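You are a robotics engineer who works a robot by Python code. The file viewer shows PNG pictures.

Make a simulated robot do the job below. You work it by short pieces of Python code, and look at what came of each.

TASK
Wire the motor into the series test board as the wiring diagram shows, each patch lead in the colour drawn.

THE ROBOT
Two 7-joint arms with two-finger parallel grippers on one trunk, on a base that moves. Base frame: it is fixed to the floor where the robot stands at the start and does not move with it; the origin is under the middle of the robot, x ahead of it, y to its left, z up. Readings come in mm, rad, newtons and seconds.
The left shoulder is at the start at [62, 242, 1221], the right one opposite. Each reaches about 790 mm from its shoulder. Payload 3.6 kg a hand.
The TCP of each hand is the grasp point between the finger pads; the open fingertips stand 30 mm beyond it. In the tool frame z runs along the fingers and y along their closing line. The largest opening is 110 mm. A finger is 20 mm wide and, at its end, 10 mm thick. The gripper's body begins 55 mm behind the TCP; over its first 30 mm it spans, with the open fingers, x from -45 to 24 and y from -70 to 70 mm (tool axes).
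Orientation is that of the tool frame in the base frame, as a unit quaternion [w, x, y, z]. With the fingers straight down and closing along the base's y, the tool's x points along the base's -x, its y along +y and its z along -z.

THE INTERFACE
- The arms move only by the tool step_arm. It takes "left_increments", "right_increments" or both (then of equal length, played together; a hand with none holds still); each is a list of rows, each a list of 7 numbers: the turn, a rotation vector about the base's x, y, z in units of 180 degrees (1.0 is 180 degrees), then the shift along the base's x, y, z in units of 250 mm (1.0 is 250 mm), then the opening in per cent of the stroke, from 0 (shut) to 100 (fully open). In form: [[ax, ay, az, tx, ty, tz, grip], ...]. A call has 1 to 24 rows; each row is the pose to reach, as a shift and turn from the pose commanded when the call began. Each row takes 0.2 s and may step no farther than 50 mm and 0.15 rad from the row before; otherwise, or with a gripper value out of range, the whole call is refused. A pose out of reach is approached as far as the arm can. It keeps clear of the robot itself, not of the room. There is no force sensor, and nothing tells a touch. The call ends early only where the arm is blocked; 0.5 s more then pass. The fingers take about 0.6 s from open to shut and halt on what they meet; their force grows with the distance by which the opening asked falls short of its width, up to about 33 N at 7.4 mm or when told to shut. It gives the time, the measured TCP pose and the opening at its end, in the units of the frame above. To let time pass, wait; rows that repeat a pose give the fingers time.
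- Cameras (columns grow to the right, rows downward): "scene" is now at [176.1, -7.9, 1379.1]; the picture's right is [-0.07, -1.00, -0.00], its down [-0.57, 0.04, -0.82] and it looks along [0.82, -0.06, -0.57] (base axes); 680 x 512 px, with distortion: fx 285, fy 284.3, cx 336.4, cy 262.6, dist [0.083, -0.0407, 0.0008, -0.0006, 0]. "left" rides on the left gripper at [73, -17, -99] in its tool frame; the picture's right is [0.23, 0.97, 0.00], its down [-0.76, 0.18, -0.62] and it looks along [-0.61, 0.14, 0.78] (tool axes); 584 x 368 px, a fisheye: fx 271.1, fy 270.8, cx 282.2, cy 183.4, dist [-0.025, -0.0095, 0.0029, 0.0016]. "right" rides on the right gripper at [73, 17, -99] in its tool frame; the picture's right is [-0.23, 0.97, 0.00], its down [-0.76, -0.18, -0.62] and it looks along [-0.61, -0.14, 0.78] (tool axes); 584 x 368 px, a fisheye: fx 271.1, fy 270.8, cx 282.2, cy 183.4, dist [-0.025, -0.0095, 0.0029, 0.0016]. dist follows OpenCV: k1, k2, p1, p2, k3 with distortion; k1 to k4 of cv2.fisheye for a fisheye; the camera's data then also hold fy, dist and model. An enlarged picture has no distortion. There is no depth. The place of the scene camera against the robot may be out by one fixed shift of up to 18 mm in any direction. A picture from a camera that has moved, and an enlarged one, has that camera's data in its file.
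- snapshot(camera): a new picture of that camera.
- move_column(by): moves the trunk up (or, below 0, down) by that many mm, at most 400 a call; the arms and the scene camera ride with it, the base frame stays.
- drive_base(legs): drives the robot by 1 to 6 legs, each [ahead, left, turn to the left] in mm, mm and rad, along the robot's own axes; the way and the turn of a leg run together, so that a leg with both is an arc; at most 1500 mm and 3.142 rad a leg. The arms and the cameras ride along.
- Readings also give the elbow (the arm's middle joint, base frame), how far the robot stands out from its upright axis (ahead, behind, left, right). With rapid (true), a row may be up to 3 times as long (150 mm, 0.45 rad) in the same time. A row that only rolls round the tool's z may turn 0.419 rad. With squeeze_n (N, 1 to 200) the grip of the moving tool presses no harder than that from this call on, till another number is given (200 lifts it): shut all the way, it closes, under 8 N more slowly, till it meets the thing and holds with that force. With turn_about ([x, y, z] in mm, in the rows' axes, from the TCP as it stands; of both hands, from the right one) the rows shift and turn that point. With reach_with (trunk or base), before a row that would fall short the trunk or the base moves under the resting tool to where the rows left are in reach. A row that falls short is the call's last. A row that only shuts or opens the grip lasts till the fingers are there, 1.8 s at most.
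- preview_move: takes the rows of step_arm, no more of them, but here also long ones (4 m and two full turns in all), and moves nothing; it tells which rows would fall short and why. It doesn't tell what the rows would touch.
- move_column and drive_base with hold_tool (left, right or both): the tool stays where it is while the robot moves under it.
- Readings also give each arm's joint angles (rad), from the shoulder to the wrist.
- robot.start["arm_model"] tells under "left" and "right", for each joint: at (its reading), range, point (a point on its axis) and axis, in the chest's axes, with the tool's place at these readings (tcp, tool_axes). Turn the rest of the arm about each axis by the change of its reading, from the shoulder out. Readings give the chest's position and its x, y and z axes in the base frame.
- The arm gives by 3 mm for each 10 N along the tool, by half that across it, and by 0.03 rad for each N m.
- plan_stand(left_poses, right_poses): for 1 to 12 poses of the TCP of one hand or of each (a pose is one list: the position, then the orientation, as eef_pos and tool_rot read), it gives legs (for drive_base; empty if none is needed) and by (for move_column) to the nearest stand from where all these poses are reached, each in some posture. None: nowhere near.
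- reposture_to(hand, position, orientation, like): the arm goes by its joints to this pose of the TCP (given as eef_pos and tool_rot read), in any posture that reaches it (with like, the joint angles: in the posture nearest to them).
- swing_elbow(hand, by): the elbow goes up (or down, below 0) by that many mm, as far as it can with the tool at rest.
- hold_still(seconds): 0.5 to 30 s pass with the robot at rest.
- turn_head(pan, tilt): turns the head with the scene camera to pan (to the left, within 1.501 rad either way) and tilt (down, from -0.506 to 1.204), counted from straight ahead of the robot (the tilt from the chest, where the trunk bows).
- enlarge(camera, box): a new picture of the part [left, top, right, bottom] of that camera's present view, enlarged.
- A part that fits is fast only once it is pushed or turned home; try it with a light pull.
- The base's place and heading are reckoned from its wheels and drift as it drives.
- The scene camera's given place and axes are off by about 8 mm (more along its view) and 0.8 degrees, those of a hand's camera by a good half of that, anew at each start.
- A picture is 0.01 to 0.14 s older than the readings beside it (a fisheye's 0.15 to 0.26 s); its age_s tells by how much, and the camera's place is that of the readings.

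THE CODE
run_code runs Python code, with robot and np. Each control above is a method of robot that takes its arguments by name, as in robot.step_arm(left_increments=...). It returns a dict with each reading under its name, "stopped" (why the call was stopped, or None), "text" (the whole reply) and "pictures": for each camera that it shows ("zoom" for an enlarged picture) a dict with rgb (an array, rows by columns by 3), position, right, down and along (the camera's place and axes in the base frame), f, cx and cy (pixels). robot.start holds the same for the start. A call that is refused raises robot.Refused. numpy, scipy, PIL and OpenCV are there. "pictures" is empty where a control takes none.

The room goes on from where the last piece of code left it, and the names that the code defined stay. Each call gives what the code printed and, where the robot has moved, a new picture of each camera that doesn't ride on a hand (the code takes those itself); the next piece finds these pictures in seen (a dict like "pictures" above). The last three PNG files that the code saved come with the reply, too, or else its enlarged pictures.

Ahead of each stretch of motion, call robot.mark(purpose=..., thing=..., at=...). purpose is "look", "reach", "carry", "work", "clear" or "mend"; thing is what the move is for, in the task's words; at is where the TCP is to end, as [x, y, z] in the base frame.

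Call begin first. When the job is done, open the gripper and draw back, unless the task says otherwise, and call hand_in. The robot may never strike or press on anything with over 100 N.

Request:
begin()

```text
The code runs in /workdir/runs/start0.
t: 0.0
left_eef_pos: [407.6, 57.3, 1330.8]
left_tool_rot: [-0.001, 0.0, 1.0, 0.0]
left_width: 109.9
left_joint angles: [2.482, 0.291, -1.686, 1.419, -1.642, 2.255, -2.784]
left_elbow: [278.8, 304.6, 1439.6]
right_eef_pos: [295.2, -287.2, 1281.5]
right_tool_rot: [0.0, 0.001, 1.0, 0.001]
right_width: 110.1
right_joint angles: [2.786, 1.108, -1.897, 2.117, -1.733, 2.421, -3.011]
right_elbow: [142.9, -508.7, 1362.2]
trunk travel left (down, up): [-336.0, 427.0]
robot x, y, heading: [-0.2, 6.1, -0.002]
stands out: [463.0, 270.0, 370.0, 579.0]
chest position: [43.4, 0.3, 1224.1]
chest axes: [[0.9931, 0.0, -0.1172], [0.0, 1.0, 0.0001], [0.1172, -0.0001, 0.9931]]
head pan, tilt: [-0.07, 0.607]
at 0 s; pictures: scene
```

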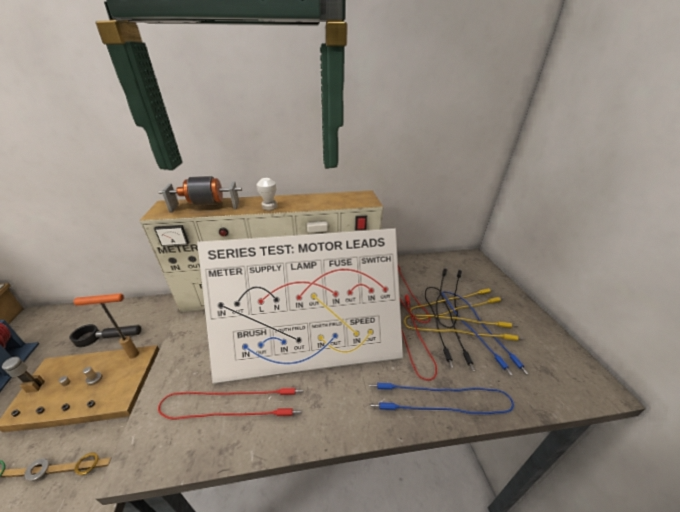

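```python
import pprint
print(robot.start.keys())
pprint.pprint({k:v for k,v in robot.start.items() if k not in('pictures',)})
p=robot.start['pictures']['scene']
print({k:v for k,v in p.items() if k!='rgb'})
r=robot.enlarge(camera='scene',box=[190,220,410,390])
print({k:v for k,v in r['pictures']['zoom'].items() if k!='rgb'})
r=robot.enlarge(camera='scene',box=[380,250,560,430])
r=robot.enlarge(camera='scene',box=[130,160,410,330])
```

```text
dict_keys(['stopped', 'text', 't', 'left_eef_pos', 'left_tool_rot', 'left_width', 'left_joint angles', 'left_elbow', 'right_eef_pos', 'right_tool_rot', 'right_width', 'right_joint angles', 'right_elbow', 'trunk travel left (down, up)', 'robot x, y, heading', 'stands out', 'chest position', 'chest axes', 'head pan, tilt', 'pictures', 'arm_model'])
{'arm_model': {'left': {'at': [2.48186,
                               0.2913,
                               -1.68651,
                               1.41878,
                               -1.64288,
                               2.25584,
                               -2.78345],
                        'axis': [[0.0, -1.0, 0.0001],
                                 [-0.7905, 0.0001, 0.6125],
                                 [-0.5867, -0.2872, -0.7571],
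                                 [0.7649, 0.1104, -0.6346],
                                 [-0.3517, 0.897, -0.2678],
                                 [0.2425, 0.8114, 0.5318],
                                 [-0.1171, 0.0006, 0.9931]],
                        'point': [[19.5, 173.8, 0.2],
                                  [19.5, 241.9, 0.2],
                                  [74.4, 268.7, 71.1],
                                  [210.3, 303.7, 240.9],
                                  [258.4, 233.6, 286.7],
                                  [327.3, 57.9, 339.2],
                                  [333.7, 57.9, 284.6]],
                        'range': [[-1.15192, 2.96706],
                                  [-0.40143, 2.56563],
                                  [-2.56563, 2.56563],
                                  [0.03491, 2.51327],
                                  [-2.86234, 2.86234],
                                  [-2.86234, 2.86234],
                                  [-3.00197, 3.00197]],
                        'slides': [False,
                                   False,
                                   False,
                                   False,
                                   False,
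                                   False,
                                   False],
                        'tcp': [349.6, 57.8, 150.5],
                        'tool_axes': [[-0.9931, -0.0005, -0.1171],
                                      [-0.0004, 1.0, -0.0006],
                                      [0.1171, -0.0006, -0.9931]]},
               'right': {'at': [2.78607,
                                1.10863,
                                -1.89717,
                                2.11761,
                                -1.73294,
                                2.42095,
                                -3.00999],
                         'axis': [[0.0, -1.0, 0.0001],
                                  [0.9376, -0.0001, -0.3476],
                                  [0.155, -0.895, 0.4182],
                                  [-0.7884, 0.143, 0.5983],
                                  [0.4279, 0.8262, 0.3664],
                                  [-0.0534, 0.8589, -0.5094],
                                  [0.1171, 0.0006, -0.9931]],
                         'point': [[19.5, -173.5, 0.2],
                                   [19.5, -241.6, 0.2],
                                   [34.0, -325.3, 39.4],
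                                   [85.2, -508.5, 150.6],
                                   [137.5, -448.2, 205.2],
                                   [221.3, -286.4, 276.9],
                                   [227.7, -286.4, 222.3]],
                         'range': [[-1.15192, 2.96706],
                                   [-0.40143, 2.56563],
                                   [-2.56563, 2.56563],
                                   [0.03491, 2.51327],
                                   [-2.86234, 2.86234],
                                   [-2.86234, 2.86234],
                                   [-3.00197, 3.00197]],
                         'slides': [False,
                                    False,
                                    False,
                                    False,
                                    False,
                                    False,
                                    False],
                         'tcp': [243.6, -286.3, 88.2],
                         'tool_axes': [[-0.9931, 0.0012, -0.1171],
                                       [0.0011, 1.0, 0.0008],
                                       [0.1171, 0.0006, -0.9931]]}},
 'chest axes': [[0.9931, 0.0, -0.1172],
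                [0.0, 1.0, 0.0001],
                [0.1172, -0.0001, 0.9931]],
 'chest position': [43.4, 0.3, 1224.1],
 'head pan, tilt': [-0.07, 0.607],
 'left_eef_pos': [407.6, 57.3, 1330.8],
 'left_elbow': [278.8, 304.6, 1439.6],
 'left_joint angles': [2.482, 0.291, -1.686, 1.419, -1.642, 2.255, -2.784],
 'left_tool_rot': [-0.001, 0.0, 1.0, 0.0],
 'left_width': 109.9,
 'right_eef_pos': [295.2, -287.2, 1281.5],
 'right_elbow': [142.9, -508.7, 1362.2],
 'right_joint angles': [2.786, 1.108, -1.897, 2.117, -1.733, 2.421, -3.011],
 'right_tool_rot': [0.0, 0.001, 1.0, 0.001],
 'right_width': 110.1,
 'robot x, y, heading': [-0.2, 6.1, -0.002],
 'stands out': [463.0, 270.0, 370.0, 579.0],
 'stopped': None,
 't': 0.0,
 'text': 't: 0.0\n'
         'left_eef_pos: [407.6, 57.3, 1330.8]\n'
         'left_tool_rot: [-0.001, 0.0, 1.0, 0.0]\n'
         'left_width: 109.9\n'
         'left_joint angles: [2.482, 0.291, -1.686, 1.419, -1.642, 2.255, '
         '-2.784]\n'
         'left_elbow: [278.8, 304.6, 1439.6]\n'
         'right_eef_pos: [295.2, -287.2, 1281.5]\n'
         'right_tool_rot: [0.0, 0.001, 1.0, 0.001]\n'
         'right_width: 110.1\n'
         'right_joint angles: [2.786, 1.108, -1.897, 2.117, -1.733, 2.421, '
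         '-3.011]\n'
         'right_elbow: [142.9, -508.7, 1362.2]\n'
         'trunk travel left (down, up): [-336.0, 427.0]\n'
         'robot x, y, heading: [-0.2, 6.1, -0.002]\n'
         'stands out: [463.0, 270.0, 370.0, 579.0]\n'
         'chest position: [43.4, 0.3, 1224.1]\n'
         'chest axes: [[0.9931, 0.0, -0.1172], [0.0, 1.0, 0.0001], [0.1172, '
         '-0.0001, 0.9931]]\n'
         'head pan, tilt: [-0.07, 0.607]',
 'trunk travel left (down, up)': [-336.0, 427.0]}
{'position': array([ 176.1,   -7.9, 1379.1]), 'right': array([-6.910e-02, -9.976e-01, -1.000e-04]), 'down': array([-0.5694,  0.0395, -0.8211]), 'along': array([ 0.8192, -0.0567, -0.5708]), 'f': 285.0, 'cx': 336.4, 'cy': 262.6, 'fy': 284.3, 'dist': array([ 0.083 , -0.0407,  0.0008, -0.0006,  0.    ]), 'model': 'radial', 'age_s': 0.035}
{'position': array([ 176.1,   -7.9, 1379.1]), 'right': array([-6.910e-02, -9.976e-01, -1.000e-04]), 'down': array([-0.5694,  0.0395, -0.8211]), 'along': array([ 0.8192, -0.0567, -0.5708]), 'f': 869.9, 'cx': 447.1, 'cy': 129.9, 'age_s': 0.035}
at 0 s; pictures: 002_zoom.png, 003_zoom.png, 004_zoom.png
```

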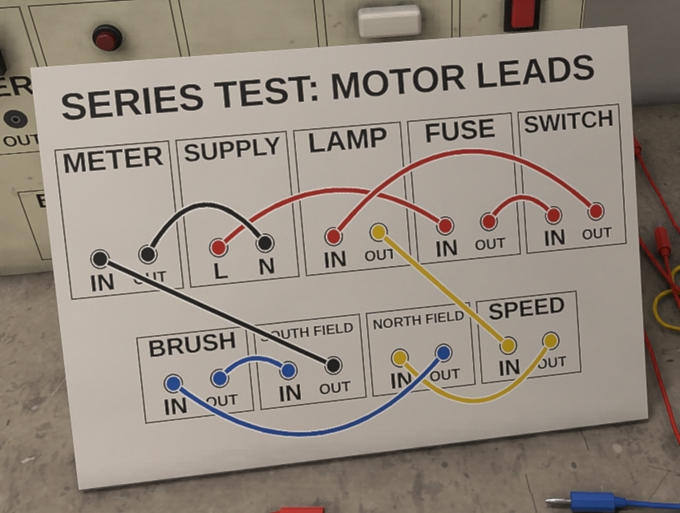

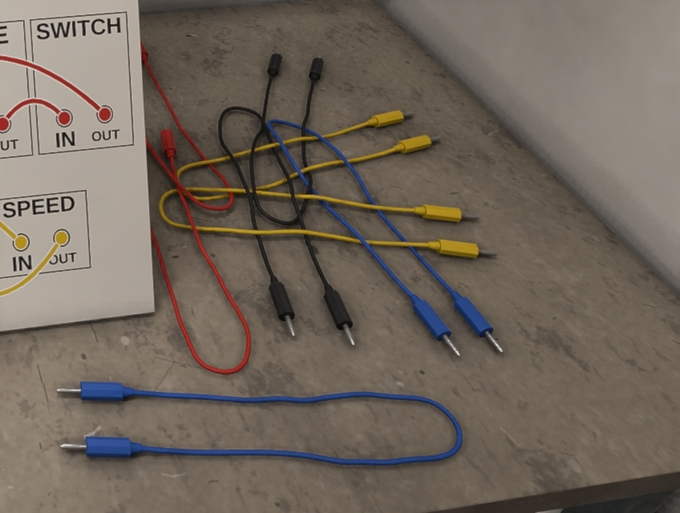

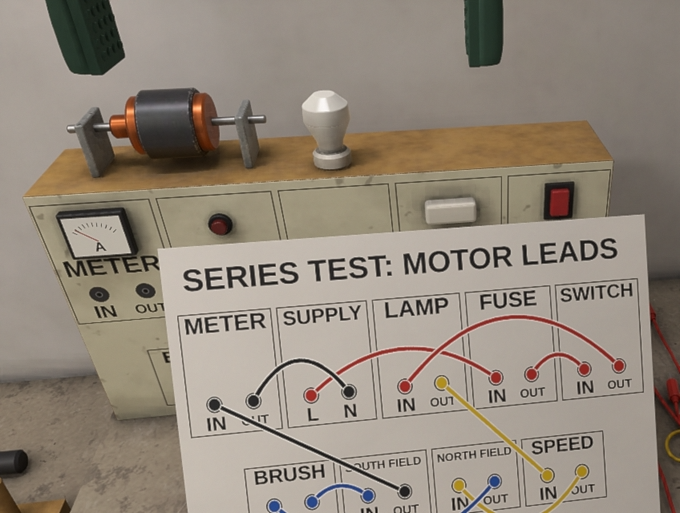

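```python
from PIL import Image
import cv2, os
def save(p,name,scale=1):
    im=Image.fromarray(p['rgb'])
    if scale!=1: im=im.resize((int(im.width*scale),int(im.height*scale)),Image.LANCZOS)
    im.save(name)
P={}
for c in('left','right'):
    r=robot.snapshot(camera=c)
    P[c+'0']=r['pictures'][c]
    print({k:v for k,v in P[c+'0'].items() if k!='rgb'})
    save(P[c+'0'],c+'0.png',2)
P['scene0']=robot.start['pictures']['scene']
save(P['scene0'],'scene0.png',2)
print(os.getcwd(),os.listdir('.'))
```

```text
{'position': array([ 334.7,   40.4, 1430.2]), 'right': array([-2.267e-01,  9.739e-01, -5.000e-04]), 'down': array([0.7614, 0.1776, 0.6235]), 'along': array([ 0.6073,  0.1409, -0.7818]), 'f': 271.1, 'cx': 282.2, 'cy': 183.4, 'fy': 270.8, 'dist': array([-0.025 , -0.0095,  0.0029,  0.0016]), 'model': 'fisheye', 'age_s': 0.206}
{'position': array([ 223.2, -269.8, 1380.7]), 'right': array([ 2.293e-01,  9.734e-01, -6.000e-04]), 'down': array([ 0.7617, -0.1791,  0.6226]), 'along': array([ 0.6059, -0.1432, -0.7825]), 'f': 271.1, 'cx': 282.2, 'cy': 183.4, 'fy': 270.8, 'dist': array([-0.025 , -0.0095,  0.0029,  0.0016]), 'model': 'fisheye', 'age_s': 0.219}
/workdir/runs/start0 ['now.json', '.link', 'left0.png', '.new', '.mark', '.shown', 'right0.png', 'scene0.png', 'printed.txt', 'pics']
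at 0 s; pictures: left0.png, right0.png, scene0.png
```

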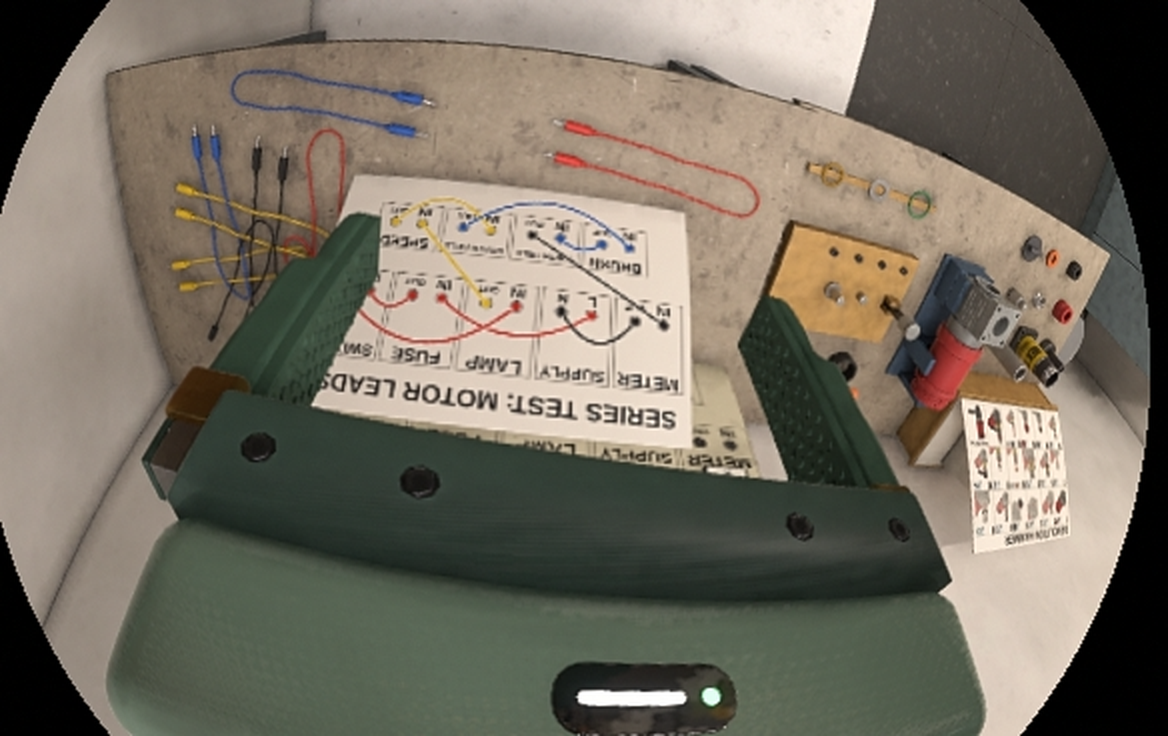

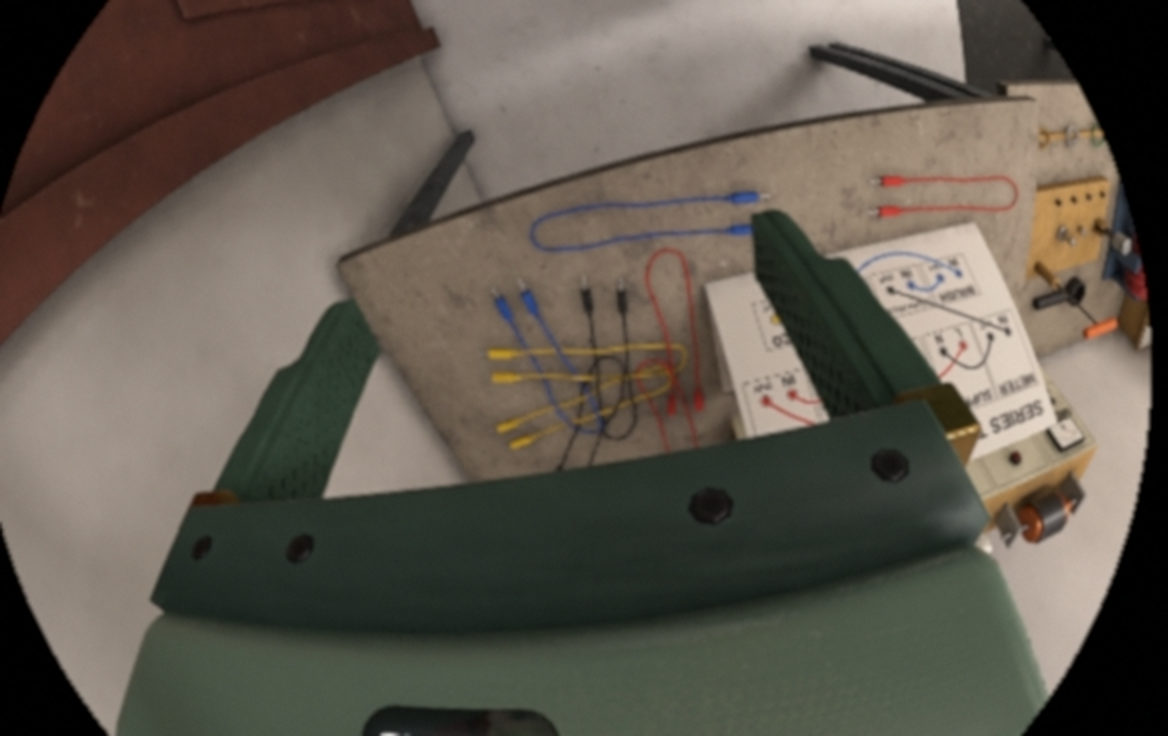

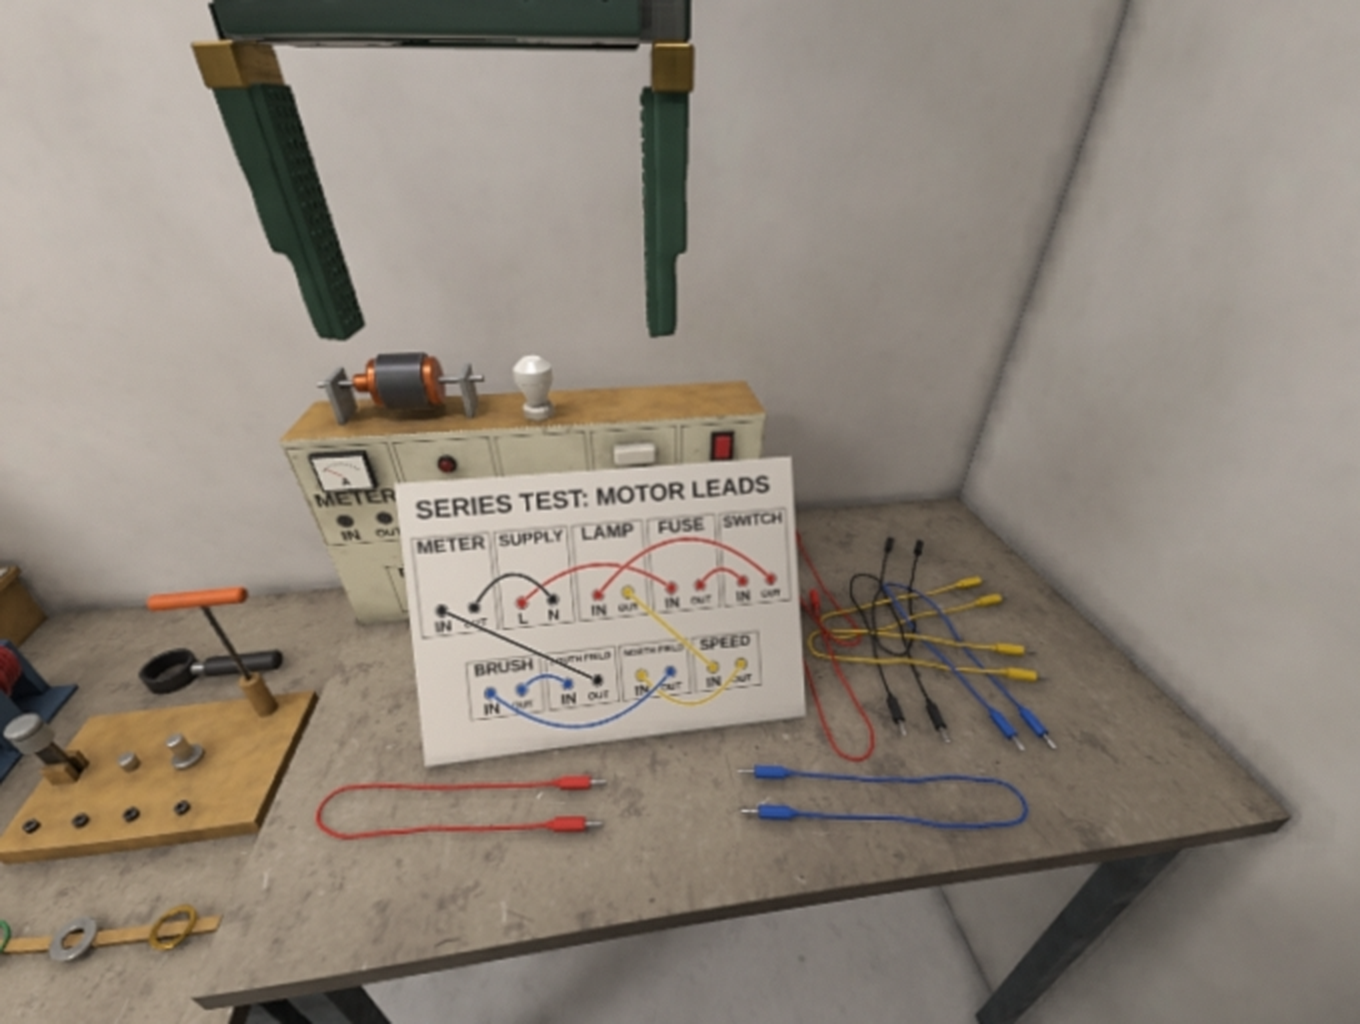

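```python
from scipy.spatial.transform import Rotation as Rot
from scipy.optimize import least_squares
np.set_printoptions(precision=1,suppress=True,linewidth=150)
def camR(p): return np.array([p['right'],p['down'],p['along']]).T
def K(p): return np.array([[p['f'],0,p['cx']],[0,p.get('fy',p['f']),p['cy']],[0,0,1.]])
def ray(p,uv):
    uv=np.array(uv,float).reshape(1,1,2)
    m=p.get('model')
    if m=='fisheye':
        x=(uv[0,0,0]-p['cx'])/p['f']; y=(uv[0,0,1]-p['cy'])/p['fy']
        td=np.hypot(x,y); k=p['dist']; t=td
        for i in range(20):
            t=td/(1+k[0]*t**2+k[1]*t**4+k[2]*t**6+k[3]*t**8)
        d=np.array([np.sin(t)*x/max(td,1e-9),np.sin(t)*y/max(td,1e-9),np.cos(t)])
    elif m=='radial':
        n=cv2.undistortPointsIter(uv,K(p),np.array(p['dist']),None,None,(3,100,1e-9))[0,0]; d=np.array([n[0],n[1],1])
    else:
        d=np.array([(uv[0,0,0]-p['cx'])/p['f'],(uv[0,0,1]-p['cy'])/p.get('fy',p['f']),1])
    d=camR(p)@d
    return np.array(p['position'],float),d/np.linalg.norm(d)
def proj(p,X):
    X=np.array(X,float); one=X.ndim==1; X=X.reshape(-1,3)
    c=(X-p['position'])@camR(p)
    m=p.get('model')
    if m=='fisheye':
        r=np.hypot(c[:,0],c[:,1]); t=np.arctan2(r,c[:,2]); k=p['dist']
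        td=t*(1+k[0]*t**2+k[1]*t**4+k[2]*t**6+k[3]*t**8)
        x=td*c[:,0]/np.maximum(r,1e-9); y=td*c[:,1]/np.maximum(r,1e-9)
    elif m=='radial':
        x=c[:,0]/c[:,2]; y=c[:,1]/c[:,2]; k1,k2,p1,p2,k3=p['dist']; r2=x*x+y*y
        s=1+k1*r2+k2*r2**2+k3*r2**3
        x,y=x*s+2*p1*x*y+p2*(r2+2*x*x), y*s+p1*(r2+2*y*y)+2*p2*x*y
    else:
        x=c[:,0]/c[:,2]; y=c[:,1]/c[:,2]
    o=np.stack([p['cx']+p['f']*x,p['cy']+p.get('fy',p['f'])*y],1)
    return o[0] if one else o
def tri(obs):
    A=np.zeros((3,3));b=np.zeros(3);rs=[ray(p,uv) for p,uv in obs]
    for o,d in rs:
        M=np.eye(3)-np.outer(d,d);A+=M;b+=M@o
    X=np.linalg.solve(A,b)
    return X,np.array([np.linalg.norm(np.cross(X-o,d)) for o,d in rs])
def onz(p,uv,z):
    o,d=ray(p,uv); return o+d*(z-o[2])/d[2]
def onplane(p,uv,q,n):
    o,d=ray(p,uv); return o+d*(np.dot(np.array(q)-o,n))/np.dot(d,n)
S,L,R=P['scene0'],P['left0'],P['right0']
h=lambda a,b:((a+.5)/2-.5,(b+.5)/2-.5)
pts={'redA':[(S,h(573,782)),(L,h(570,160)),(R,h(890,212))],
'redB':[(S,h(569,824)),(L,h(579,128)),(R,h(892,181))],
'blueA':[(S,h(770,772)),(L,h(402,131)),(R,h(741,230))],
'blueB':[(S,h(774,812)),(L,h(410,98)),(R,h(745,198))],
'tabFR':[(S,h(1290,818)),(L,h(106,75)),(R,h(339,261))],
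'cardBL':[(S,h(425,766)),(L,h(686,212)),(R,h(975,223))],
'cardBR':[(S,h(805,716)),(L,h(354,175)),(R,h(706,284))],
'cardTL':[(S,h(396,483)),(L,h(691,446)),(R,h(1054,432))],
'cMeterIn':[(S,h(441,610)),(L,h(664,325)),(R,h(1007,331))],
'cSFout':[(S,h(598,680)),(L,h(532,235)),(R,h(891,290))],
'meterIN':[(S,h(345,521)),(L,h(730,445))],
'meterOUT':[(S,h(384,517)),(L,h(700,442))],
'supplylamp':[(S,h(447,464)),(R,h(1016,458))],
'boardTL':[(S,h(282,441)),(R,h(1096,444))],
'boardBL':[(S,h(358,622)),(L,h(724,367))],
'yel1':[(S,h(1022,675)),(L,h(186,189)),(R,h(500,354))],
'blk1':[(S,h(895,709)),(L,h(283,162)),(R,h(622,299))],
}
for k,v in pts.items(): print(k,*tri(v))
```

```text
redA [511.2  77.8 825.7] [9.9 9.1 4.6]
redB [470.1  78.7 825.2] [9.9 8.8 5. ]
blueA [ 513.4 -124.2  815.9] [11.5 10.3  5. ]
blueB [ 469.8 -118.1  822. ] [10.8  9.9  4.2]
tabFR [ 437.  -604.8  823.7] [10.7  9.4  6.5]
cardBL [538.4 227.9 831.1] [8.8 8.2 4.8]
cardBR [ 573.3 -176.3  825. ] [10.7  9.2  4.9]
cardTL [ 682.   234.5 1084.1] [ 7.4 13.1  6.5]
cMeterIn [619.5 203.7 967.4] [9.9 8.7 6.3]
cSFout [587.4  52.3 885.3] [10.7  9.3  5.6]
meterIN [ 713.   312.  1028.9] [5.5 5.5]
meterOUT [ 711.1  271.7 1033.3] [6.4 6.4]
supplylamp [ 748.5  200.4 1068. ] [5.9 5.9]
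boardTL [ 742.3  352.4 1101.7] [6.9 6.9]
boardBL [711.9 340.6 882.6] [4.5 4.5]
yel1 [ 619.3 -449.3  822. ] [12.5 11.6  3.5]
blk1 [ 568.9 -277.7  829.7] [12.7 12.3  5. ]
at 0 s; pictures: none, as the robot has not moved
```

```python
Z={}
def zoom(cam,box,name=None):
    r=robot.enlarge(camera=cam,box=[int(round(b)) for b in box]); p=r['pictures']['zoom']
    if name: Z[name]=p
    return p
zoom('right',[320,110,440,230],'r0a');zoom('right',[450,95,584,290],'r0b');zoom('left',[300,90,420,250],'l0a')
```

```text
at 0 s; pictures: 007_zoom.png, 008_zoom.png, 009_zoom.png
```

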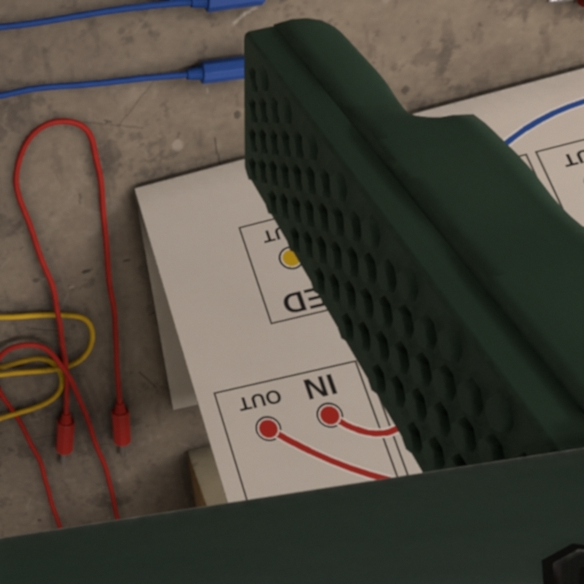

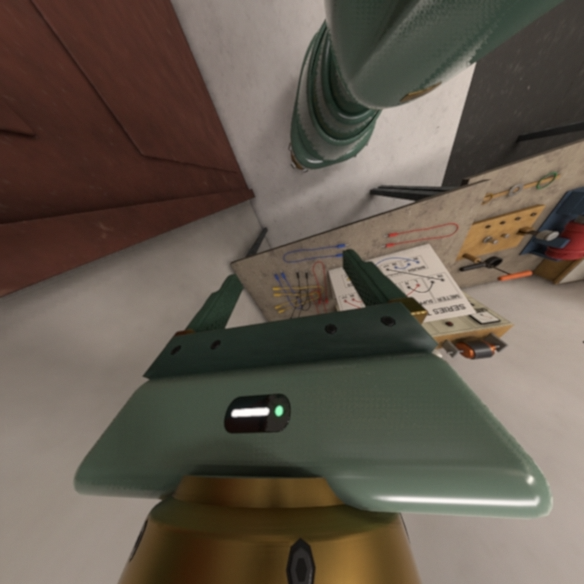

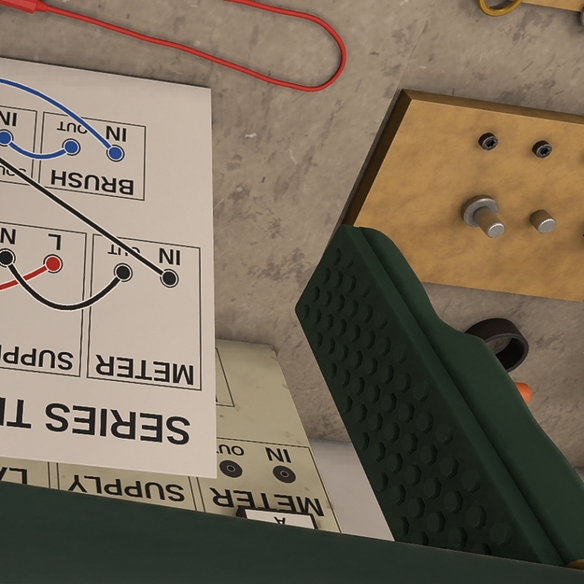

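```python
zoom('scene',[110,90,223,175],'s0f1');zoom('scene',[270,90,383,175],'s0f2');zoom('scene',[265,360,405,440],'s0p')
for k in('s0f1','s0f2','s0p'): print({a:b for a,b in Z[k].items() if a!='rgb'},Z[k]['rgb'].shape)
```

```text
{'position': array([ 176.1,   -7.9, 1379.1]), 'right': array([-0.1, -1. , -0. ]), 'down': array([-0.6,  0. , -0.8]), 'along': array([ 0.8, -0.1, -0.6]), 'f': 1758.7, 'cx': 1351.8, 'cy': 1036.2, 'age_s': 0.035} (513, 680, 3)
{'position': array([ 176.1,   -7.9, 1379.1]), 'right': array([-0.1, -1. , -0. ]), 'down': array([-0.6,  0. , -0.8]), 'along': array([ 0.8, -0.1, -0.6]), 'f': 1732.6, 'cx': 399.2, 'cy': 1034.7, 'age_s': 0.035} (513, 680, 3)
{'position': array([ 176.1,   -7.9, 1379.1]), 'right': array([-0.1, -1. , -0. ]), 'down': array([-0.6,  0. , -0.8]), 'along': array([ 0.8, -0.1, -0.6]), 'f': 1402.8, 'cx': 346.3, 'cy': -406.7, 'age_s': 0.035} (513, 680, 3)
at 0 s; pictures: 010_zoom.png, 011_zoom.png, 012_zoom.png
```

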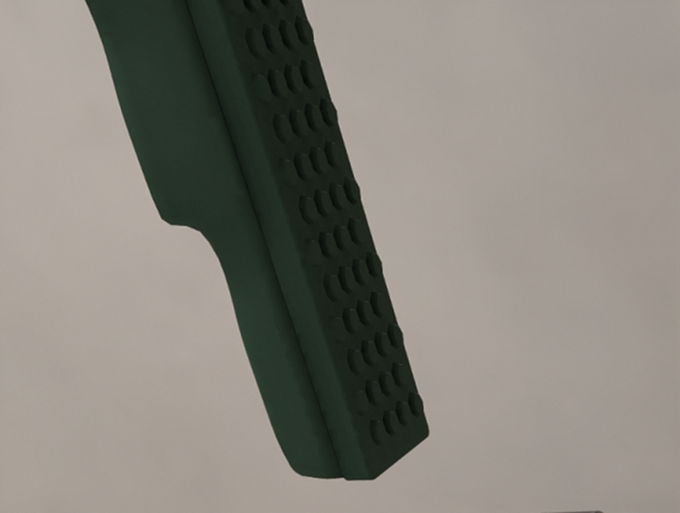

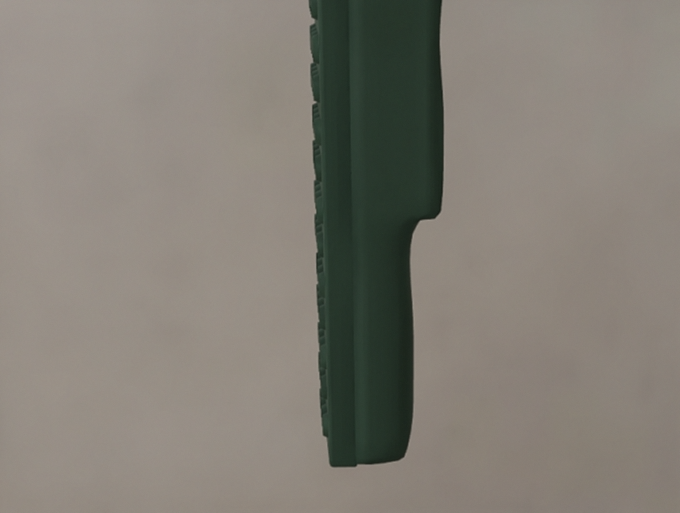

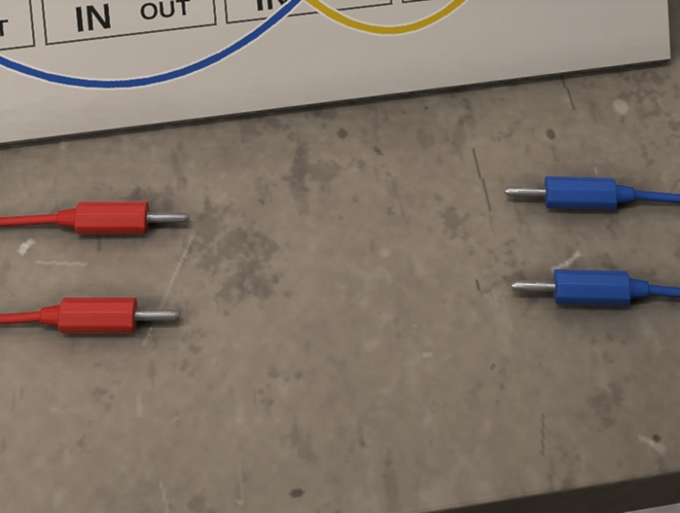

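```python
zoom('left',[180,30,320,170],'l0b');zoom('left',[70,30,200,180],'l0c');zoom('right',[230,90,380,240],'r0c')
```

```text
at 0 s; pictures: 013_zoom.png, 014_zoom.png, 015_zoom.png
```

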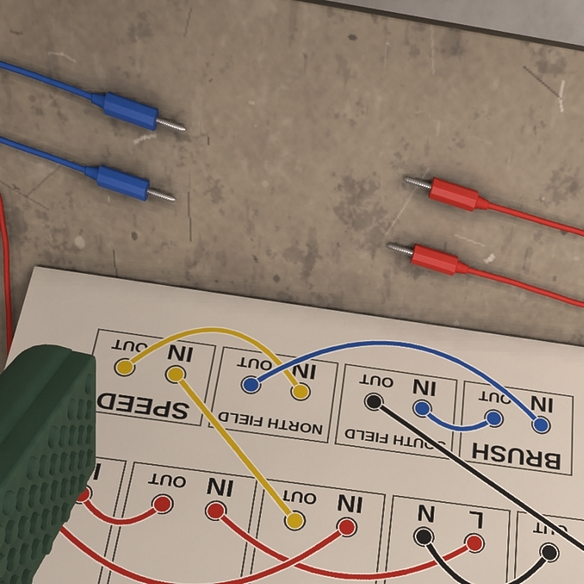

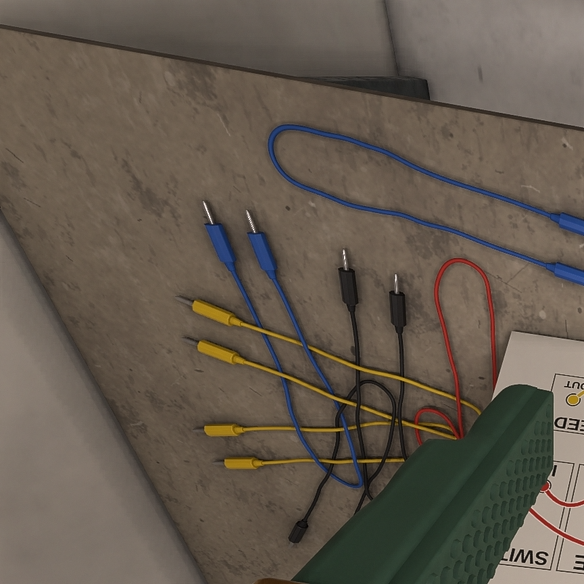

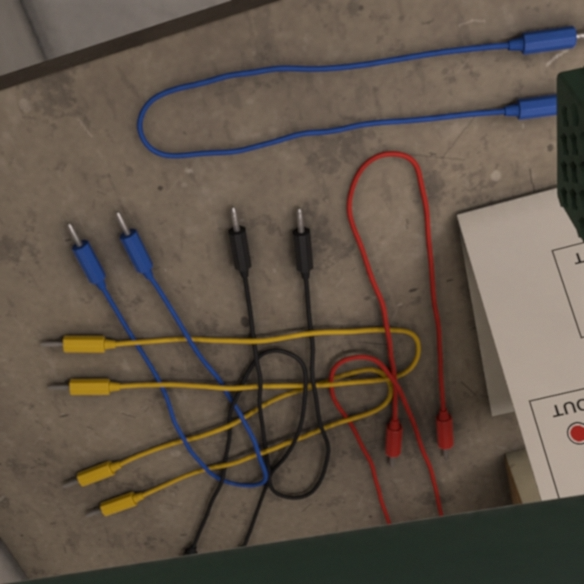

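```python
zoom('scene',[190,220,410,390],'s0card');zoom('scene',[380,250,560,430],'s0pile');zoom('scene',[130,160,410,330],'s0board')
def qR(q): return Rot.from_quat([q[1],q[2],q[3],q[0]]).as_matrix()
def Rq(Rm):
    q=Rot.from_matrix(Rm).as_quat(); return [q[3],q[0],q[1],q[2]]
# camera corrections: shift and turn in the camera's own axes (hand cameras) ; scene: also a shift in base axes
CAL={'scene':np.zeros(6),'left':np.zeros(6),'right':np.zeros(6)}
def corr(p,c):
    q=dict(p); Rm=camR(p); q['position']=np.array(p['position'])+Rm@c[:3]
    R2=Rm@Rot.from_rotvec(c[3:6]).as_matrix(); q['right'],q['down'],q['along']=R2.T
    return q
camof=lambda k:{'s':'scene','l':'left','r':'right'}[k[0]]
Z['s0']=P['scene0'];Z['l0']=P['left0'];Z['r0']=P['right0']
OB={
's0card':dict(mI=(100,259),mO=(148,254),sL=(218,247),sN=(264,243),lI=(333,236),lO=(378,232),fI=(445,226),fO=(489,222),wI=(553,215),wO=(596,211),bI=(173,383),bO=(219,378),sfI=(288,370),sfO=(333,365),nfI=(399,358),nfO=(443,353),pI=(508,345),pO=(550,341),TL=(31,68),BR=(648,418),BL=(79,489)),
'l0b':dict(pO=(124,368),pI=(175,374),nfO=(250,384),nfI=(300,392),sfO=(373,401),sfI=(422,408),bO=(493,418),bI=(541,425),lO=(294,520),lI=(346,527),fI=(215,511),fO=(162,504),sN=(423,536),sL=(474,543),mO=(549,552),BR=(35,266),redA=(436,259),redB=(454,194),blueA=(123,183),blueB=(131,111)),
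'l0a':dict(mI=(169,278),mO=(122,272),BL=(211,88),TL=(217,478),MI=(284,474),MO=(230,469)),
'r0a':dict(wO=(268,428),wI=(329,414),pO=(291,257),BR=(135,187)),
's0p':dict(redA=(112,217),redB=(98,315),blueA=(581,193),blueB=(593,287)),
's0pile':dict(y1=(459,248),y2=(441,212),y3=(415,144),y4=(387,118),b1=(476,315),b2=(432,319),k1=(338,307),k2=(283,299),k3=(316,68),r1=(168,141)),
'l0c':dict(y1=(210,311),y2=(215,350),y3=(221,430),y4=(240,463),b1=(219,244),b2=(261,252),k1=(348,287),k2=(397,310),k3=(298,532)),
'r0c':dict(y1=(84,344),y2=(90,387),y3=(94,474),y4=(118,504),b1=(87,263),b2=(136,252),k1=(239,248),k2=(302,249),r1=(393,439),blueB=(549,41),BR=(457,213)),
's0board':dict(MI=(99,294),MO=(146,290),lamp=(220,223)),
'r0':dict(redA=h(890,212),redB=h(892,181),mI=h(1007,331),sfO=h(891,290),lamp=h(1016,458),tabFR=h(339,261),BL=h(975,223)),
's0':dict(tabFR=h(1290,818)),'l0':dict(tabFR=h(106,75)),
}
T0=np.array(robot.start['left_eef_pos']);R0=qR(robot.start['left_tool_rot'])
FIX=[('s0f1',(374,479),T0+R0@[10,55,30]),('s0f1',(429,435),T0+R0@[-10,55,30]),('s0f2',(331,466),T0+R0@[10,-55,30])]
names=sorted({n for v in OB.values() for n in v})
X0=np.array([tri([(Z[k],v[n]) for k,v in OB.items() if n in v])[0] for n in names])
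plugs=['redA','redB','blueA','blueB','y1','y2','y3','y4','b1','b2','k1','k2','k3','r1']
def res(x):
    c={'scene':x[0:6],'left':x[6:12],'right':x[12:18]};zt=x[18];X=x[19:].reshape(-1,3);o=[]
    for k,v in OB.items():
        p=corr(Z[k],c[camof(k)]);s=0.7 if len(k)==2 else 1.2
        o+=list(((proj(p,X[[names.index(n) for n in v]])-np.array(list(v.values())))/s).ravel())
    for k,uv,Xf in FIX: o+=list((proj(corr(Z[k],c['scene']),Xf)-uv)/6)
    o+=list(c['scene'][:3]/10)+list(c['scene'][3:]/0.009)
    for a in('left','right'): o+=list(c[a][:3]/3)+list(c[a][3:]/0.005)
    o+=[(X[names.index(n),2]-zt)/1 for n in plugs]
    return np.array(o)
sol=least_squares(res,np.r_[np.zeros(18),825,X0.ravel()],x_scale='jac')
x=sol.x;print('rms',np.sqrt(np.mean(sol.fun**2)),'plug z',x[18])
for i,a in enumerate(('scene','left','right')): CAL[a]=x[6*i:6*i+6].copy();print(a,CAL[a][:3],np.degrees(CAL[a][3:]).round(2).tolist())
PT=dict(zip(names,x[19:].reshape(-1,3)))
for n in names: print(n,PT[n])
def C(k): return corr(Z[k],CAL[camof(k)])
def topview(p,z,xr,yr,s=1.0,grid=50):
    xs=np.arange(xr[1],xr[0],-1/s);ys=np.arange(yr[1],yr[0],-1/s)
    Y,X=np.meshgrid(ys,xs);W=np.stack([X,Y,np.full_like(X,z)],-1).reshape(-1,3)
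    uv=proj(p,W).reshape(*X.shape,2).astype(np.float32)
    im=cv2.remap(np.ascontiguousarray(p['rgb']),uv[...,0],uv[...,1],cv2.INTER_CUBIC)
    if grid:
        for gx in np.arange(np.ceil(xr[0]/grid)*grid,xr[1],grid):
            v=int(round((xr[1]-gx)*s));cv2.line(im,(0,v),(12,v),(0,255,0),1);cv2.putText(im,str(int(gx)),(14,v+4),0,0.4,(0,255,0),1)
            for gy in np.arange(np.ceil(yr[0]/grid)*grid,yr[1],grid):
                u=int(round((yr[1]-gy)*s));cv2.circle(im,(u,v),1,(0,255,0),-1)
        for gy in np.arange(np.ceil(yr[0]/grid)*grid,yr[1],grid):
            u=int(round((yr[1]-gy)*s));cv2.putText(im,str(int(gy)),(u-14,12),0,0.4,(0,255,0),1)
    return im
zt=x[18]-6.5
Image.fromarray(topview(C('s0'),zt,(250,1050),(-700,800),1.0)).save('top_s.png')
Image.fromarray(topview(C('l0'),zt,(250,1050),(-700,1100),0.9)).save('top_l.png')
```

```text
rms 0.4509674199718288 plug z 808.9930567656205
scene [-16.2   9.    5.2] [-0.35, 0.0, -0.15]
left [-1.8  1.2 -1.1] [-0.06, -0.13, 0.09]
right [1.4 1.  1.4] [-0.02, 0.03, 0.01]
BL [545.5 240.1 813.1]
BR [ 581.  -173.8  806.2]
MI [768.9 356.1 974.9]
MO [773.1 313.1 974.8]
TL [ 695.1  252.9 1066.2]
b1 [ 560.2 -427.1  808.6]
b2 [ 559.  -391.3  808.7]
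bI [586.7 172.9 869.9]
bO [588.9 140.7 870.1]
blueA [ 514.8 -117.2  808.7]
blueB [ 473.5 -113.5  808.9]
fI [651.2 -23.2 948.3]
fO [653.8 -55.3 948. ]
k1 [ 573.4 -321.3  808.6]
k2 [ 584.1 -279.7  808.7]
k3 [ 882.7 -434.1  809. ]
lI [642.8  56.9 951. ]
lO [645.   25.  950.9]
lamp [ 778.1  227.9 1043.9]
mI [630.4 216.5 950.2]
mO [632.1 184.  951.4]
nfI [600.7  13.3 867.4]
nfO [601.6 -18.9 869.3]
pI [605.6 -66.8 869.6]
pO [610.6 -99.5 866.1]
r1 [ 775.4 -238.   809. ]
redA [516.4  84.1 809.4]
redB [474.9  86.6 809.2]
sL [636.2 136.7 951.3]
sN [638.3 104.8 951.3]
sfI [592.3  92.9 870.5]
sfO [595.3  60.8 869.4]
tabFR [ 441.6 -612.2  806.6]
wI [ 659.6 -103.8  947. ]
wO [ 661.6 -136.3  947.8]
y1 [ 625.4 -451.1  809.8]
y2 [ 665.9 -458.6  809.7]
y3 [ 757.4 -482.4  808.7]
y4 [ 796.3 -473.4  809. ]
at 0 s; pictures: top_s.png, top_l.png
```

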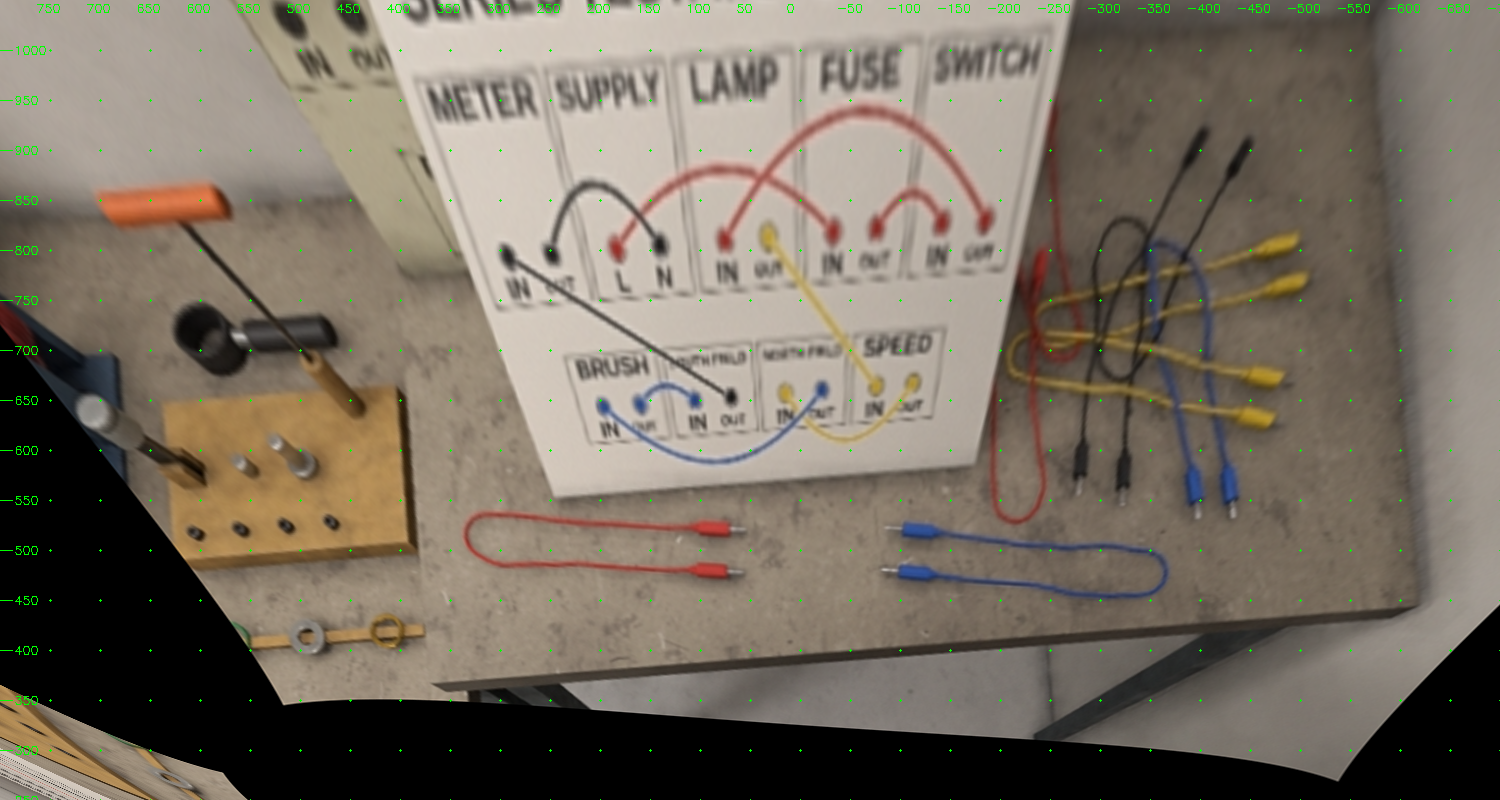

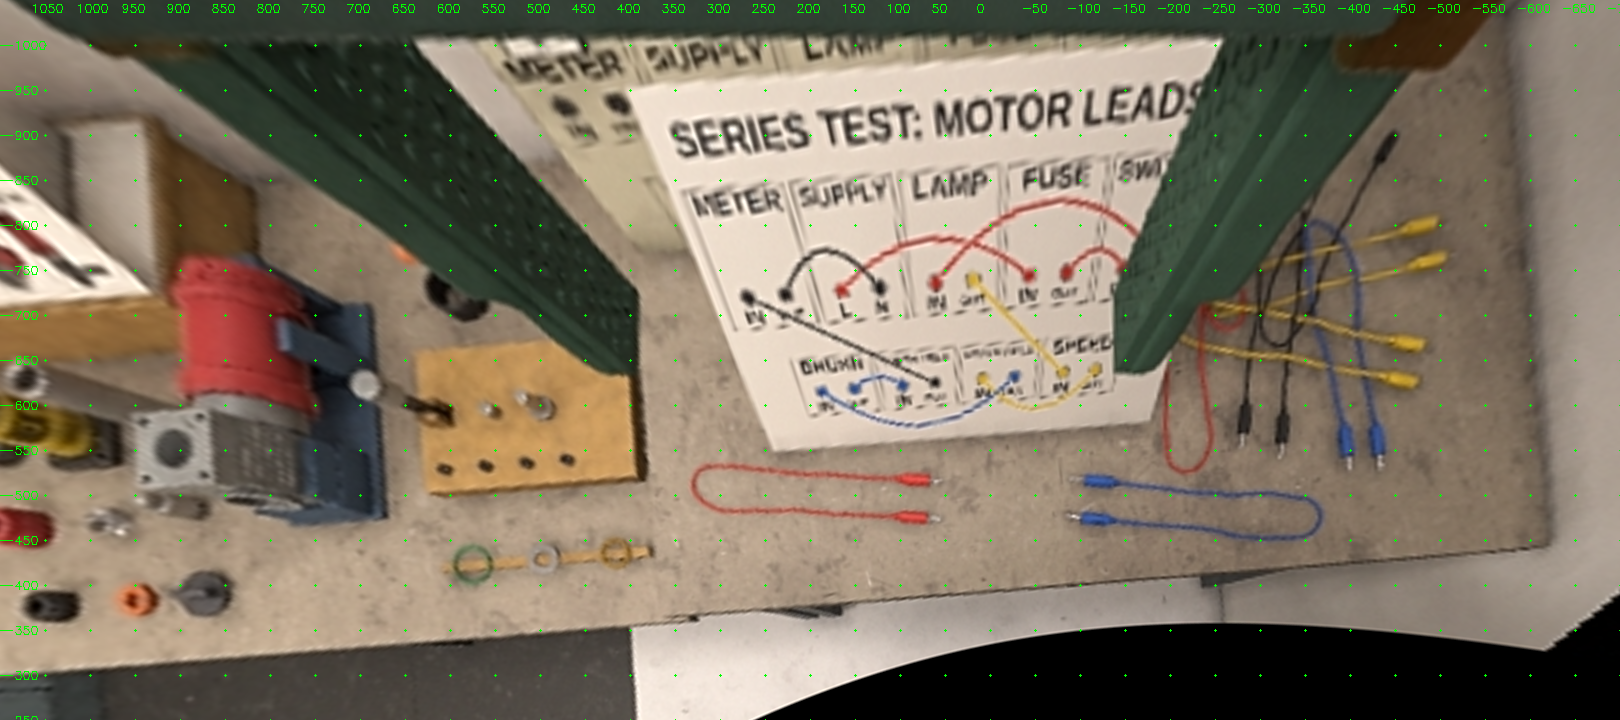

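```python
s0=C('s0')
print('floor line right',onz(s0,h(941,891),0),onz(s0,h(990,990),0))
print('wall/bench corner',onz(s0,h(961,497),802))
print('legs', onz(s0,h(990,1020),0))
n=np.array([np.cos(.08),np.sin(.08),0]);q=PT['MI']+n*3
sb=C('s0board')
for nm,uv in dict(TL=(24,200),TR=(613,160),BL=(115,419),sw=(559,200),fuse=(451,210),meterTL=(56,212),meterBR=(135,254)).items(): print(nm,onplane(sb,uv,q,n))
ztop=onplane(sb,(24,200),q,n)[2]
for nm,uv in dict(bTL=(64,149),bTR=(587,121),lampbase=(332,163)).items(): print(nm,onz(sb,uv,ztop))
sc=C('s0card')
cp=np.array([PT[k] for k in 'mI mO sL sN lI lO fI fO wI wO bI bO sfI sfO nfI pI pO TL BL BR'.split()]);cm=cp.mean(0);cn=np.linalg.svd(cp-cm)[2][2];cn*=np.sign(cn[0]);print('card normal',cn.round(3).tolist())
CC={nm:onplane(sc,uv,cm,cn) for nm,uv in dict(TL=(31,68),TR=(626,26),BR=(648,418),BL=(79,489)).items()};print(CC)
print('foot',onz(C('r0a'),(174,409),804),'boardBR',onz(C('r0a'),(188,450),802))
# gripper body in tool frame from right wide picture
Tr=np.array(robot.start['right_eef_pos']);Rr=qR(robot.start['right_tool_rot'])
pb=C('r0b')
for nm,uv in dict(bar1=(143,378),bar2=(436,350),bar3=(168,333),bar4=(408,302),h1=(75,488),h2=(552,505),w1=(175,497),w2=(335,497)).items():
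    print(nm,[Rr.T@(onplane(pb,uv,Tr+Rr@[xx,0,0],Rr[:,0])-Tr) for xx in(18,24)])
p=zoom('right',[0,0,584,368],'r0w');p=zoom('left',[0,0,584,368],'l0w')
```

```text
floor line right [ 718.8 -607.    -0. ] [ 548.1 -622.3    0. ]
wall/bench corner [1036.7 -579.   802. ]
legs [ 504.7 -599.5    0. ]
TL [ 769.3  388.9 1077.6]
TR [ 812.4 -148.4 1081.5]
BL [769.1 391.1 808.2]
sw [ 808.2  -96.8 1041.8]
fuse [ 799.6   11.3 1038.8]
meterTL [ 771.1  366.9 1063.9]
meterBR [ 775.4  312.9 1014.8]
bTL [ 882.9  401.9 1077.6]
bTR [ 926.  -142.6 1077.6]
lampbase [ 831.3  126.  1077.6]
card normal [0.857, 0.082, -0.508]
{'TL': array([ 694.3,  251.9, 1066.6]), 'TR': array([ 732.2, -161.6, 1063.7]), 'BR': array([ 581.3, -174. ,  807. ]), 'BL': array([545.3, 239.9, 813.2])}
foot [ 772.4 -158.2  804. ] boardBR [ 818.1 -149.4  802. ]
bar1 [array([ 18. , -63.3, -74.9]), array([ 24. , -53.9, -77.6])]
bar2 [array([ 18. ,  54.5, -75.7]), array([ 24. ,  50.4, -78.4])]
bar3 [array([ 18. , -70.9, -49.9]), array([ 24. , -60.6, -55.5])]
bar4 [array([ 18. ,  59.4, -54. ]), array([ 24. ,  54.7, -59.1])]
h1 [array([  18. ,  -57.1, -103.4]), array([  24. ,  -48.4, -102.8])]
h2 [array([  18. ,   52. , -103.2]), array([  24. ,   48.2, -102.6])]
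w1 [array([  18. ,  -23.1, -104. ]), array([  24. ,  -18.3, -103.4])]
w2 [array([  18. ,   15.6, -103.2]), array([  24. ,   15.9, -102.7])]
at 0 s; pictures: 019_zoom.png, 020_zoom.png
```

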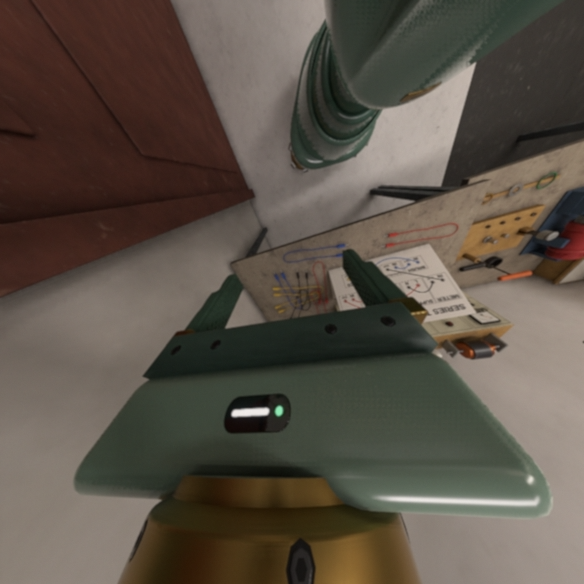

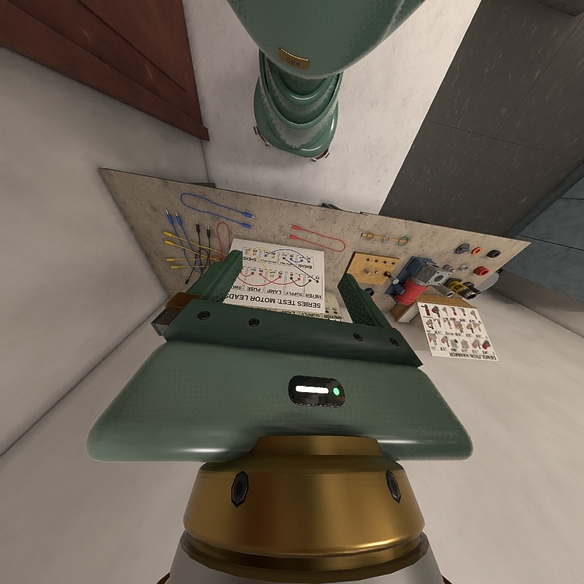

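```python
lw=C('l0w')
for nm,uv in dict(front=(296,158),wR=(260,141),wL=(322,158),sideR=(253,110),sideL=(338,125)).items(): print(nm,[onz(lw,uv,z) for z in(50,250)])
print('door corner',onz(lw,(209,141),0))
AM=robot.start['arm_model']
def fk(side,q,full=False):
    m=AM[side];Rm=np.eye(3);t=np.zeros(3);pts=[];axs=[]
    for i in range(7):
        a=np.array(m['axis'][i]);a=a/np.linalg.norm(a);p=np.array(m['point'][i])
        pts.append(Rm@p+t);axs.append(Rm@a)
        Ri=Rot.from_rotvec(a*(q[i]-m['at'][i])).as_matrix()
        t=Rm@(p-Ri@p)+t;Rm=Rm@Ri
    X=Rm@np.array(m['tcp'])+t;Rt=Rm@np.array(m['tool_axes']).T
    return (X,Rt,np.array(pts),np.array(axs)) if full else (X,Rt)
def chest(st): return np.array(st['chest position']),np.array(st['chest axes']).T
cp0,cR0=chest(robot.start)
for s in('left','right'):
    X,Rt,pts,axs=fk(s,robot.start[s+'_joint angles'],True)
    print(s,cp0+cR0@X,(cR0@Rt).round(3).tolist(),cp0+cR0@pts[3])
print(robot.preview_move(right_increments=[[0,-35/180,0,(700-295)/250,(0+287)/250,(900-1281)/250,30]])['text'])
```

```text
front [array([190.3,  34.7,  50. ]), array([211.3,  35.3, 250. ])]
wR [array([ 164.4, -227.6,   50. ]), array([ 189.1, -189. ,  250. ])]
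wL [array([147.9, 219.1,  50. ]), array([175.1, 193. , 250. ])]
sideR [array([  40.9, -281.3,   50. ]), array([  83.6, -235. ,  250. ])]
sideL [array([-22.1, 265.7,  50. ]), array([ 29.6, 232.8, 250. ])]
door corner [ 239.8 -592.5    0. ]
left [ 408.    57.8 1332.7] [[-1.0, 0.001, 0.0], [0.001, 1.0, -0.001], [-0.0, -0.001, -1.0]] [ 280.5  303.9 1438.8]
right [ 295.8 -285.9 1283.3] [[-1.0, 0.0, 0.0], [0.0, 1.0, 0.001], [-0.0, 0.001, -1.0]] [ 145.7 -508.1 1363.8]
every row is in reach
at 0 s; pictures: scene
```

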